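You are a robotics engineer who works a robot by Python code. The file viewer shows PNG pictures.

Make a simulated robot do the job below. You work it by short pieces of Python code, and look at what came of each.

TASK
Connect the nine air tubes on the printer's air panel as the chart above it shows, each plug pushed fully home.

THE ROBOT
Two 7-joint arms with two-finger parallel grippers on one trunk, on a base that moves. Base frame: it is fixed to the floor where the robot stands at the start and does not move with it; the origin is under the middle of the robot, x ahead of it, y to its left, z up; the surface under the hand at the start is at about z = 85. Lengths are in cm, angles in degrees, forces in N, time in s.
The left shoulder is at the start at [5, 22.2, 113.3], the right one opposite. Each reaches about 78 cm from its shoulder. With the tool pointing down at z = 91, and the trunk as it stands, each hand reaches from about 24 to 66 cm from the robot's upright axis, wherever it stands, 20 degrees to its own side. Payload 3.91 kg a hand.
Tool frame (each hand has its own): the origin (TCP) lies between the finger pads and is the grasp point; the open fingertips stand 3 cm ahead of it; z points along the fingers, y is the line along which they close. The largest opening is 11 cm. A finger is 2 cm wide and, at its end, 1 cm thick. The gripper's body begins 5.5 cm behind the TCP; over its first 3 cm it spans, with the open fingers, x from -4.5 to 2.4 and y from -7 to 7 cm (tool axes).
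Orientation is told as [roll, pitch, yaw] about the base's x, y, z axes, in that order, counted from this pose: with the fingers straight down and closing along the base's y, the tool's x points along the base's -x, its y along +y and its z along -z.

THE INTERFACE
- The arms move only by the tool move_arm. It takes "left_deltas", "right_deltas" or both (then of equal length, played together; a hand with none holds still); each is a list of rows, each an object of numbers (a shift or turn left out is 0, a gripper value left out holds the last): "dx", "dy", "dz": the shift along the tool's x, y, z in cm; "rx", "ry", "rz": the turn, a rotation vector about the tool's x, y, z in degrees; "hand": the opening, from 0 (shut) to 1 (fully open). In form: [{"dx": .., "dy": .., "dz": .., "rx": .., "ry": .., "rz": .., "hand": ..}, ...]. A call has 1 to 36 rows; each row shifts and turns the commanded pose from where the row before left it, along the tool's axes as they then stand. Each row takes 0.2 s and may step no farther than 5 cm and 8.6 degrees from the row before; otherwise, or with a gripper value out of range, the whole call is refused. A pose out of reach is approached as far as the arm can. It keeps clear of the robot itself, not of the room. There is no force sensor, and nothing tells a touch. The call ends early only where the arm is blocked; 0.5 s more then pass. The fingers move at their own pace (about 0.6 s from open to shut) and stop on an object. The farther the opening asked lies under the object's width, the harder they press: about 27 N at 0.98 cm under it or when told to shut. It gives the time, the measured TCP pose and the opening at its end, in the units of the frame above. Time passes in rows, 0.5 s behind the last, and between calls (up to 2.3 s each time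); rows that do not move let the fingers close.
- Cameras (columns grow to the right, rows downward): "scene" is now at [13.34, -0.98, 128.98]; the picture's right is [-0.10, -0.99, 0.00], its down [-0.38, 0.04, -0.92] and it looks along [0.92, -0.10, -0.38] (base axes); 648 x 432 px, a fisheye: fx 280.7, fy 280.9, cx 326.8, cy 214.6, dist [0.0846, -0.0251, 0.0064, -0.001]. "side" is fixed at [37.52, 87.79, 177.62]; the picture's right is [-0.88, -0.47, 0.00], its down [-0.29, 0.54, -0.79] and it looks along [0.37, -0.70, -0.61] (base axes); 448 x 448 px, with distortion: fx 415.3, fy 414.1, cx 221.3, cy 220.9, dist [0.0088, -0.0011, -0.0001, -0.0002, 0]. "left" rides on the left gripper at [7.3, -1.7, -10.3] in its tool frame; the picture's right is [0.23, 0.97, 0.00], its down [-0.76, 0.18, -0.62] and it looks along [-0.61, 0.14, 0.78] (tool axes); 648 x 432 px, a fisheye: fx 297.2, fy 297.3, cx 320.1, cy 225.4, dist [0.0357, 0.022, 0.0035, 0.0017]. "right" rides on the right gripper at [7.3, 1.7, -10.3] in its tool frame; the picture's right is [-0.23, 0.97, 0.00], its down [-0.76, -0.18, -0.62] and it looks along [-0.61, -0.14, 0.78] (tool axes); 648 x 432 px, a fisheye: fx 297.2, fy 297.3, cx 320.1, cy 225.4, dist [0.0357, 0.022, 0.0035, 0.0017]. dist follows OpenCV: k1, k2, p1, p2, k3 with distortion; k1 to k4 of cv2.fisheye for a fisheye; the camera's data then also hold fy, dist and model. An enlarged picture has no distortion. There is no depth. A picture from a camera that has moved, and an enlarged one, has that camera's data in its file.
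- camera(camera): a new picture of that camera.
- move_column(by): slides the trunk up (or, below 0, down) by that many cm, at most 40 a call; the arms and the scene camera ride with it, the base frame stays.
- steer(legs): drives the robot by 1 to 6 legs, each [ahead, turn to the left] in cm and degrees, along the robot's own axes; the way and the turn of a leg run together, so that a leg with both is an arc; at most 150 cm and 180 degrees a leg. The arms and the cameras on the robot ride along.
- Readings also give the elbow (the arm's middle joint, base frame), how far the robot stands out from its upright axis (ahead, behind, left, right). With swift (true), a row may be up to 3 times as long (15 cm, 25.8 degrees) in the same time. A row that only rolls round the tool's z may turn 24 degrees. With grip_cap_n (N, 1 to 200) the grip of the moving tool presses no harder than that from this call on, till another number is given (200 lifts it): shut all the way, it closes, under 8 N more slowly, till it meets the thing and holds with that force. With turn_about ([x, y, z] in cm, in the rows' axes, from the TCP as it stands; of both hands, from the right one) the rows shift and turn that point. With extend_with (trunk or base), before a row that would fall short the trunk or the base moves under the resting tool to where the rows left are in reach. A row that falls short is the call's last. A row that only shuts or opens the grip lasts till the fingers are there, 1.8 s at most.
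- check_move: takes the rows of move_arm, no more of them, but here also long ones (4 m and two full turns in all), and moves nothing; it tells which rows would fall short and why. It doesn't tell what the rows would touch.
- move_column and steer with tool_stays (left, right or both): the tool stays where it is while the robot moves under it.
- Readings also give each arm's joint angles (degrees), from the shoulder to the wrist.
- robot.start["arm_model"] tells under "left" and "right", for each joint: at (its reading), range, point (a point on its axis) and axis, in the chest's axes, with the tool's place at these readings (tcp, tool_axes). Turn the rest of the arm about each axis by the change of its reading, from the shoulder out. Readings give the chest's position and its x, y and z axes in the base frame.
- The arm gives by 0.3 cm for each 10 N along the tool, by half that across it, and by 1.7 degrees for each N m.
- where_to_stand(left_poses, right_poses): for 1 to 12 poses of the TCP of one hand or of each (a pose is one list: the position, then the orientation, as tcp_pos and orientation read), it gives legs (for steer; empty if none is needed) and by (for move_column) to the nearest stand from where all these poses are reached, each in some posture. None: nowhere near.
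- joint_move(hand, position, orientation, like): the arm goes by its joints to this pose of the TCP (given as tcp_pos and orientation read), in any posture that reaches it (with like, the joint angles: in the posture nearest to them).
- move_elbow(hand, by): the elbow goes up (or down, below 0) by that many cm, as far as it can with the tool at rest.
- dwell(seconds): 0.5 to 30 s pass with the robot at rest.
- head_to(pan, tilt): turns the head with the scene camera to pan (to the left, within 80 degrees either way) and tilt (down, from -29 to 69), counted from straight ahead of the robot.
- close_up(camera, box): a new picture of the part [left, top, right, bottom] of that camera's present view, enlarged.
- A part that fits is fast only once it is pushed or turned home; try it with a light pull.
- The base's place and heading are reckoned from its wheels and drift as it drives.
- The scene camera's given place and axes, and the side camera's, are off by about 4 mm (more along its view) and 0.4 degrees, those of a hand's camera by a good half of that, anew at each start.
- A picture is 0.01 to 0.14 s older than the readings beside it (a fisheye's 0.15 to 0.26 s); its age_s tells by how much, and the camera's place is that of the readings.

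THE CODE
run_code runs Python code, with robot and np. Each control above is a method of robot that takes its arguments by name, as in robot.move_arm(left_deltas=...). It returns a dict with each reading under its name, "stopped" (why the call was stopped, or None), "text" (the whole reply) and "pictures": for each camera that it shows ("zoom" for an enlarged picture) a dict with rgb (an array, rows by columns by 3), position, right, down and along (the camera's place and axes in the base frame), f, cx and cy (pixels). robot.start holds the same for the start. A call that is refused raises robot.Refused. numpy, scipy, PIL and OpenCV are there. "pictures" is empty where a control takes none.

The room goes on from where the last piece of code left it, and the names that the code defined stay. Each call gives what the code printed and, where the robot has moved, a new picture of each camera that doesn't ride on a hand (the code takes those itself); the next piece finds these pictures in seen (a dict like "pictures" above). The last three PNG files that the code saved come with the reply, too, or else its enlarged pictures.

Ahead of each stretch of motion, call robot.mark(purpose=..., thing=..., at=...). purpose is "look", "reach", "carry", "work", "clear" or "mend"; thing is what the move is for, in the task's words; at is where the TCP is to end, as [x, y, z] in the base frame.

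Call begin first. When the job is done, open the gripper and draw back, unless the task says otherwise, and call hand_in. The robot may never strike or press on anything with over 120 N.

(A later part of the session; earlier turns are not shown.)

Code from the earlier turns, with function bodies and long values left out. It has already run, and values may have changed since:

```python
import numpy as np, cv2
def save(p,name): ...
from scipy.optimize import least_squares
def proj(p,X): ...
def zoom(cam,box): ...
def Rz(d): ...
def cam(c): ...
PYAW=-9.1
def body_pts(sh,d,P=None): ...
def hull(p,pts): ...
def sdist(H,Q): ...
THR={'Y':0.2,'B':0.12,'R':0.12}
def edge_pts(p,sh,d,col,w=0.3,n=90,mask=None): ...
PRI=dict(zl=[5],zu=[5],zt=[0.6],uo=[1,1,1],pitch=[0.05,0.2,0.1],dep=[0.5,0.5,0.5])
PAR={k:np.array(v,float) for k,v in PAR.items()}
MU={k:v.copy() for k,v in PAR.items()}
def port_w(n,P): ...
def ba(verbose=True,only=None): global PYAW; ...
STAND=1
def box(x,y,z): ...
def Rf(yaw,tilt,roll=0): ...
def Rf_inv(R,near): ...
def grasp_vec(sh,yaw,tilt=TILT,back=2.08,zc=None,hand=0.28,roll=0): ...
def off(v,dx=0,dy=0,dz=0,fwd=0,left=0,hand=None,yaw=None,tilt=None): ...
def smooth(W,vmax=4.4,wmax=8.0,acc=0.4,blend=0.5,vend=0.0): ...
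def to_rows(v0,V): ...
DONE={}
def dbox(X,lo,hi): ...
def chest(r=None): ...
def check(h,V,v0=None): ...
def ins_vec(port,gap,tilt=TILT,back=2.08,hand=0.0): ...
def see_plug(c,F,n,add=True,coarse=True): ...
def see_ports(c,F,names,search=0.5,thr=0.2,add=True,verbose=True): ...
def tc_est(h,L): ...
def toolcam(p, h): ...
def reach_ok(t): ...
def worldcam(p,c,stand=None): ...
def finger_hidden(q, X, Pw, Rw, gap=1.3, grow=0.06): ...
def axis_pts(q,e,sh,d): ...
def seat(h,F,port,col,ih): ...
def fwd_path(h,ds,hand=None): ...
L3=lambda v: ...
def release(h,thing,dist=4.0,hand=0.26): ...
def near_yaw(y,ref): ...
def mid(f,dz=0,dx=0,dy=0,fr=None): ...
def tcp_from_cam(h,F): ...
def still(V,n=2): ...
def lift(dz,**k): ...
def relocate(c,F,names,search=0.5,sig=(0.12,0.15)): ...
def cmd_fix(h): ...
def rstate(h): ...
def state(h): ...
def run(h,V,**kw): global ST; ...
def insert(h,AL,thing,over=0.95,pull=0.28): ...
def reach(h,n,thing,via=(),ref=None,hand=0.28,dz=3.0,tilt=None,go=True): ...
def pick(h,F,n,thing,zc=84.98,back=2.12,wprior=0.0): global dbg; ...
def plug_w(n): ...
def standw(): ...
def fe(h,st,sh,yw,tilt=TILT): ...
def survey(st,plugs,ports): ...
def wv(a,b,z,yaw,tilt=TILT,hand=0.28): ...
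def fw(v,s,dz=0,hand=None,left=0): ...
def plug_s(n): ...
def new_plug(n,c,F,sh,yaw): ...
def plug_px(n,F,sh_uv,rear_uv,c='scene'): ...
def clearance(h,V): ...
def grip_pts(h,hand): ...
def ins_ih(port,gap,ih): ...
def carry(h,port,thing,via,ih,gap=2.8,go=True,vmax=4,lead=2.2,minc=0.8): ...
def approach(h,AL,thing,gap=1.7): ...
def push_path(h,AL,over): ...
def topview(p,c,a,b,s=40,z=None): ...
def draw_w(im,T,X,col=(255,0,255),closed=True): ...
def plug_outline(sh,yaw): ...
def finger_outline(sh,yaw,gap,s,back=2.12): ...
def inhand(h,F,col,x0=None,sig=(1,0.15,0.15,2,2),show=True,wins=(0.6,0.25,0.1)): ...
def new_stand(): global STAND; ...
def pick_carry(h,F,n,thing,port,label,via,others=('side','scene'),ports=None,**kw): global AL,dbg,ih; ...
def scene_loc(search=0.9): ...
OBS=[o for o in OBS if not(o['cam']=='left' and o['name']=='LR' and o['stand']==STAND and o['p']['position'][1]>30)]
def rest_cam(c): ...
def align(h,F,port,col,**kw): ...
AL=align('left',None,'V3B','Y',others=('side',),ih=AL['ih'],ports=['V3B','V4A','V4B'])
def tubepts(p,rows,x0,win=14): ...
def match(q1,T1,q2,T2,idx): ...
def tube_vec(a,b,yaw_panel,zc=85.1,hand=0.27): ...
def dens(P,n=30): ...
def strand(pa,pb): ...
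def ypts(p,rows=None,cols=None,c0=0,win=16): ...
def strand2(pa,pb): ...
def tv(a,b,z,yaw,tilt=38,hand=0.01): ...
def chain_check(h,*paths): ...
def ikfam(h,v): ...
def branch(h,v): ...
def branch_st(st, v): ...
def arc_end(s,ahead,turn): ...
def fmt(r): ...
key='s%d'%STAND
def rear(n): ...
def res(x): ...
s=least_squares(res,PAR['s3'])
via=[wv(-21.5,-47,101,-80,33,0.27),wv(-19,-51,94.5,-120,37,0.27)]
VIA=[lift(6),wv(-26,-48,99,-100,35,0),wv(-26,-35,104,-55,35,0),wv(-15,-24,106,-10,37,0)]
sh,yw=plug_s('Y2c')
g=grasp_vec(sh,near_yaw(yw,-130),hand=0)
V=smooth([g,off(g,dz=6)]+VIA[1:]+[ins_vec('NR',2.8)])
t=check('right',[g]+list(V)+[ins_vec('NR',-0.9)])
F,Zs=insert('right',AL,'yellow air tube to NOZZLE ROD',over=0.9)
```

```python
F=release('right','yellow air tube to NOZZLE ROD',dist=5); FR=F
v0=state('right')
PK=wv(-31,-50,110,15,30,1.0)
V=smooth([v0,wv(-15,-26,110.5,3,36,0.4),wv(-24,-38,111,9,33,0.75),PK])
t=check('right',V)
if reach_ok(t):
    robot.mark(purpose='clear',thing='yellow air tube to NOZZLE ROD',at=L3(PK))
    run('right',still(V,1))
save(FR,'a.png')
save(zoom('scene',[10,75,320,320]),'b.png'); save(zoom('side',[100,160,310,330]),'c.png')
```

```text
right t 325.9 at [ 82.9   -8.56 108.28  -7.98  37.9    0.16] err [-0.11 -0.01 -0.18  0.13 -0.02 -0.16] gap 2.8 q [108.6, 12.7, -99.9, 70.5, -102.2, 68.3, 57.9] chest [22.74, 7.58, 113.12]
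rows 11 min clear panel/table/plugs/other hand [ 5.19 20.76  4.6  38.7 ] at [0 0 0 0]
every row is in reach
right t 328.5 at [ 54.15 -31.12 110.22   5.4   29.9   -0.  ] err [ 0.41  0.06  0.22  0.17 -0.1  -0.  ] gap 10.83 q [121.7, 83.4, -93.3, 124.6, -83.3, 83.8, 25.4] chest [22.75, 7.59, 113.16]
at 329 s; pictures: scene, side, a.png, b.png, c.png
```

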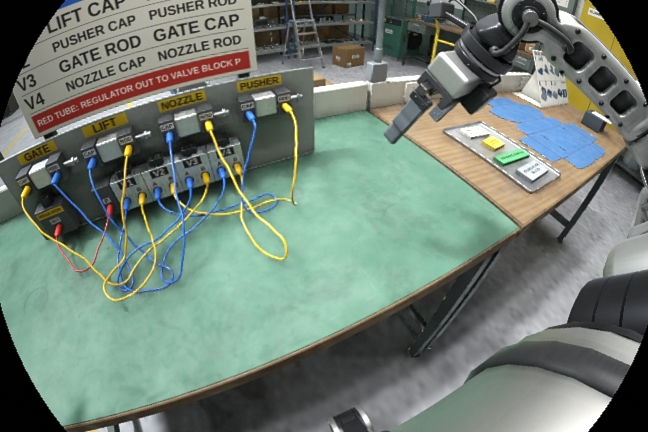

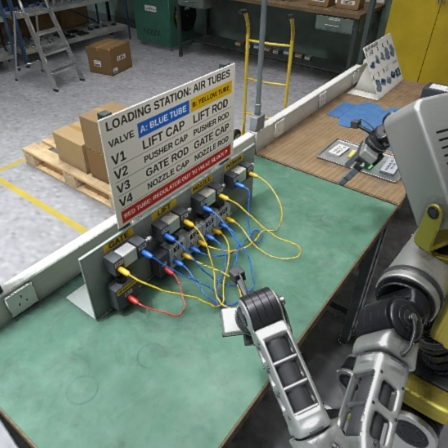

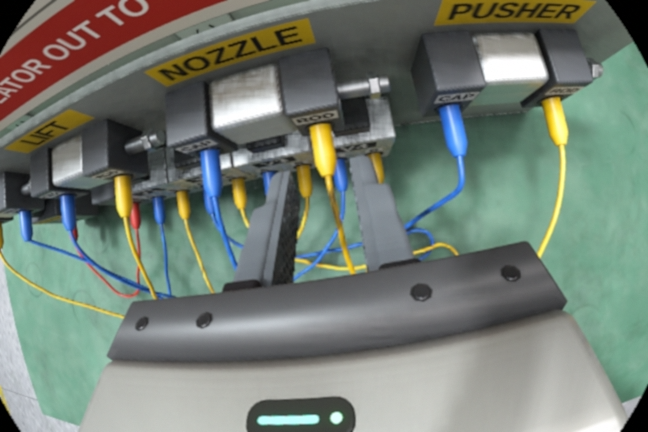

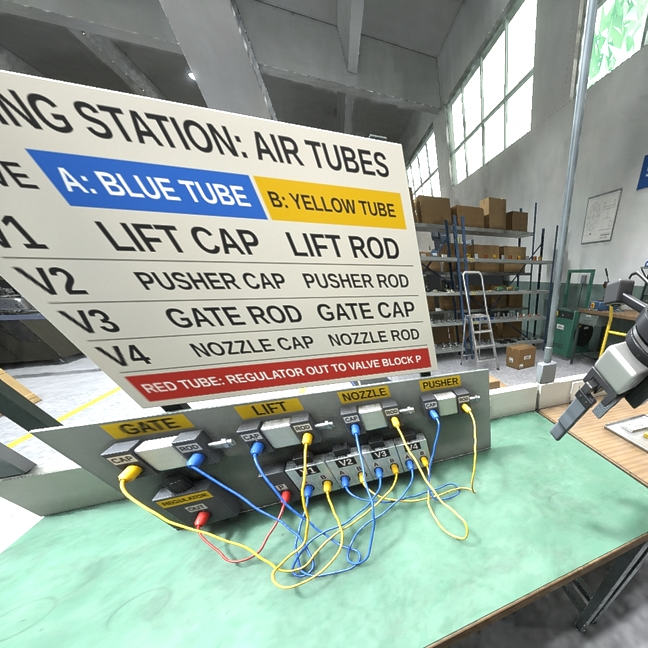

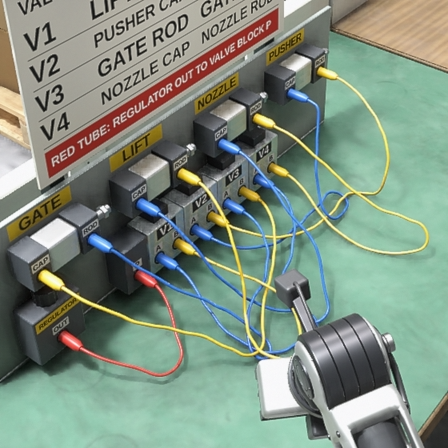

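```python
import cv2
from PIL import Image
FD=cam('side'); FDw=worldcam(FD,'side',STAND)
tiles=[]; d0=np.array([1.,0,0]); THR['B']=0.2
names=['GC','GR','LC','LR','NC','NR','PC','PR','OUT','P','V1A','V1B','V2A','V2B','V3A','V3B','V4A','V4B']
for n in names:
    X=port_w(n,PAR); uv=np.ravel(proj(FDw,X+[-1.2,0,0]))
    Z=zoom('side',[int(uv[0]-20),int(uv[1]-20),int(uv[0]+20),int(uv[1]+20)]); q=worldcam(Z,'side',STAND)
    im=Z['rgb'].copy(); H=hull(q,body_pts(X,d0))
    try:
        e=edge_pts(q,X,d0,DONE[n]); E=e[0] if isinstance(e,tuple) else e; E=np.array(E)[:,:2]
        # rear half only
        c=np.ravel(proj(q,X+[-2.3,0,0])); ax=np.ravel(proj(q,X+[-3.4,0,0]))-c
        E=E[(E-c)@ax>0]
        s_=least_squares(lambda x:sdist(hull(q,body_pts(X+[x[0],0,x[1]],d0)),E),[0,0],loss='soft_l1',f_scale=0.5,diff_step=None,x_scale=0.1)
        txt='%s %+.2f'%(n,s_.x[0]); print(n,DONE[n],'depth %+.2f  up %+.2f n %d'%(s_.x[0],s_.x[1],len(E)))
    except Exception as ex: txt=n; print(n,repr(ex))
    cv2.polylines(im,[np.round(np.array(H)*8).astype(np.int32).reshape(-1,1,2)],True,(255,0,255),1,cv2.LINE_AA,3)
    m=np.ravel(proj(q,X+[-1.2,0,0])).astype(int); t=im[max(0,m[1]-108):m[1]+108,max(0,m[0]-108):m[0]+108]; t=cv2.resize(t,(216,216))
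    cv2.putText(t,txt,(3,16),0,0.55,(255,255,255),2); tiles.append(t)
Image.fromarray(np.vstack([np.hstack(tiles[i:i+6]) for i in (0,6,12)])).save('a.png')
save(zoom('scene',[85,165,215,305]),'b.png')
```

```text
GC Y depth +0.16  up -0.33 n 30
GR B depth +0.23  up -0.26 n 28
LC B depth +0.27  up -0.26 n 28
LR Y depth +0.36  up -0.29 n 27
NC B depth +0.36  up -0.19 n 28
NR Y depth +0.37  up -0.16 n 27
PC B depth +0.45  up -0.12 n 23
PR Y depth +0.47  up -0.12 n 23
OUT R depth +0.22  up -0.47 n 30
P R depth +0.33  up -0.46 n 28
V1A B depth +0.24  up -0.28 n 28
V1B Y depth +0.34  up -0.27 n 24
V2A B depth +0.29  up -0.18 n 27
V2B Y depth +0.31  up -0.21 n 23
V3A B depth +0.36  up -0.26 n 28
V3B Y depth +0.38  up -0.24 n 28
V4A B depth +0.42  up -0.17 n 21
V4B Y depth +0.42  up -0.17 n 23
at 329 s; pictures: a.png, b.png
```

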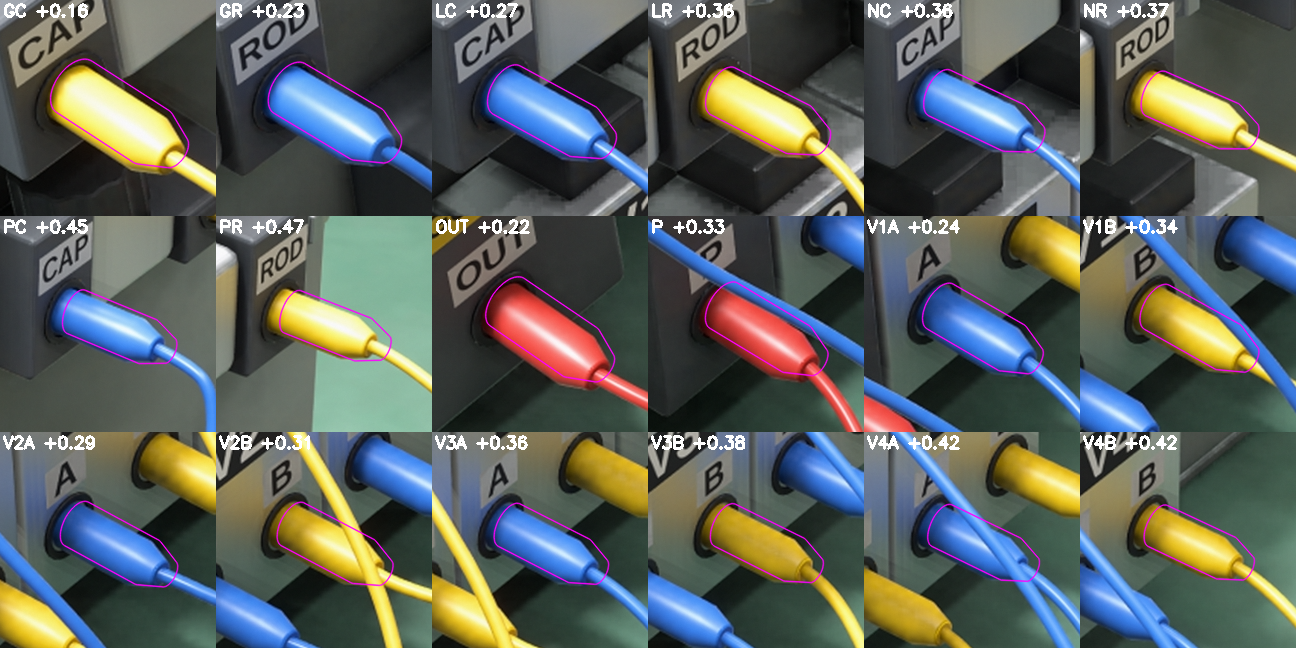

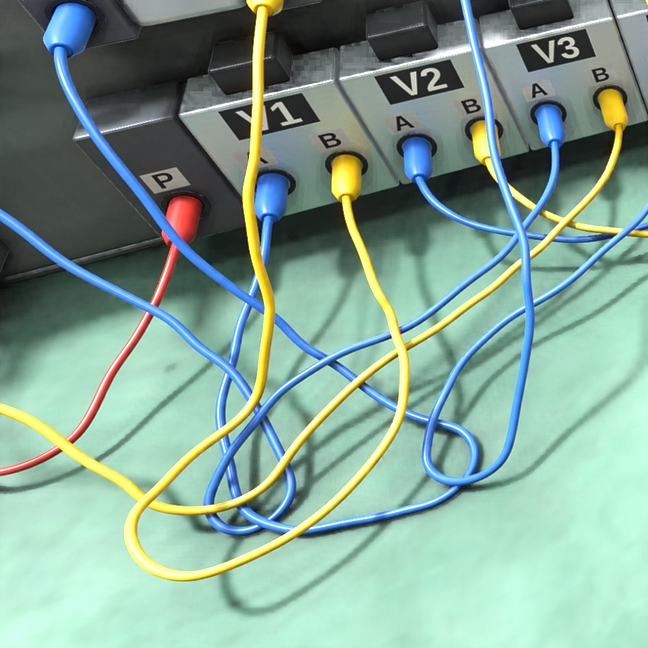

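Request:
hand_in()

```text
Handed in.
```

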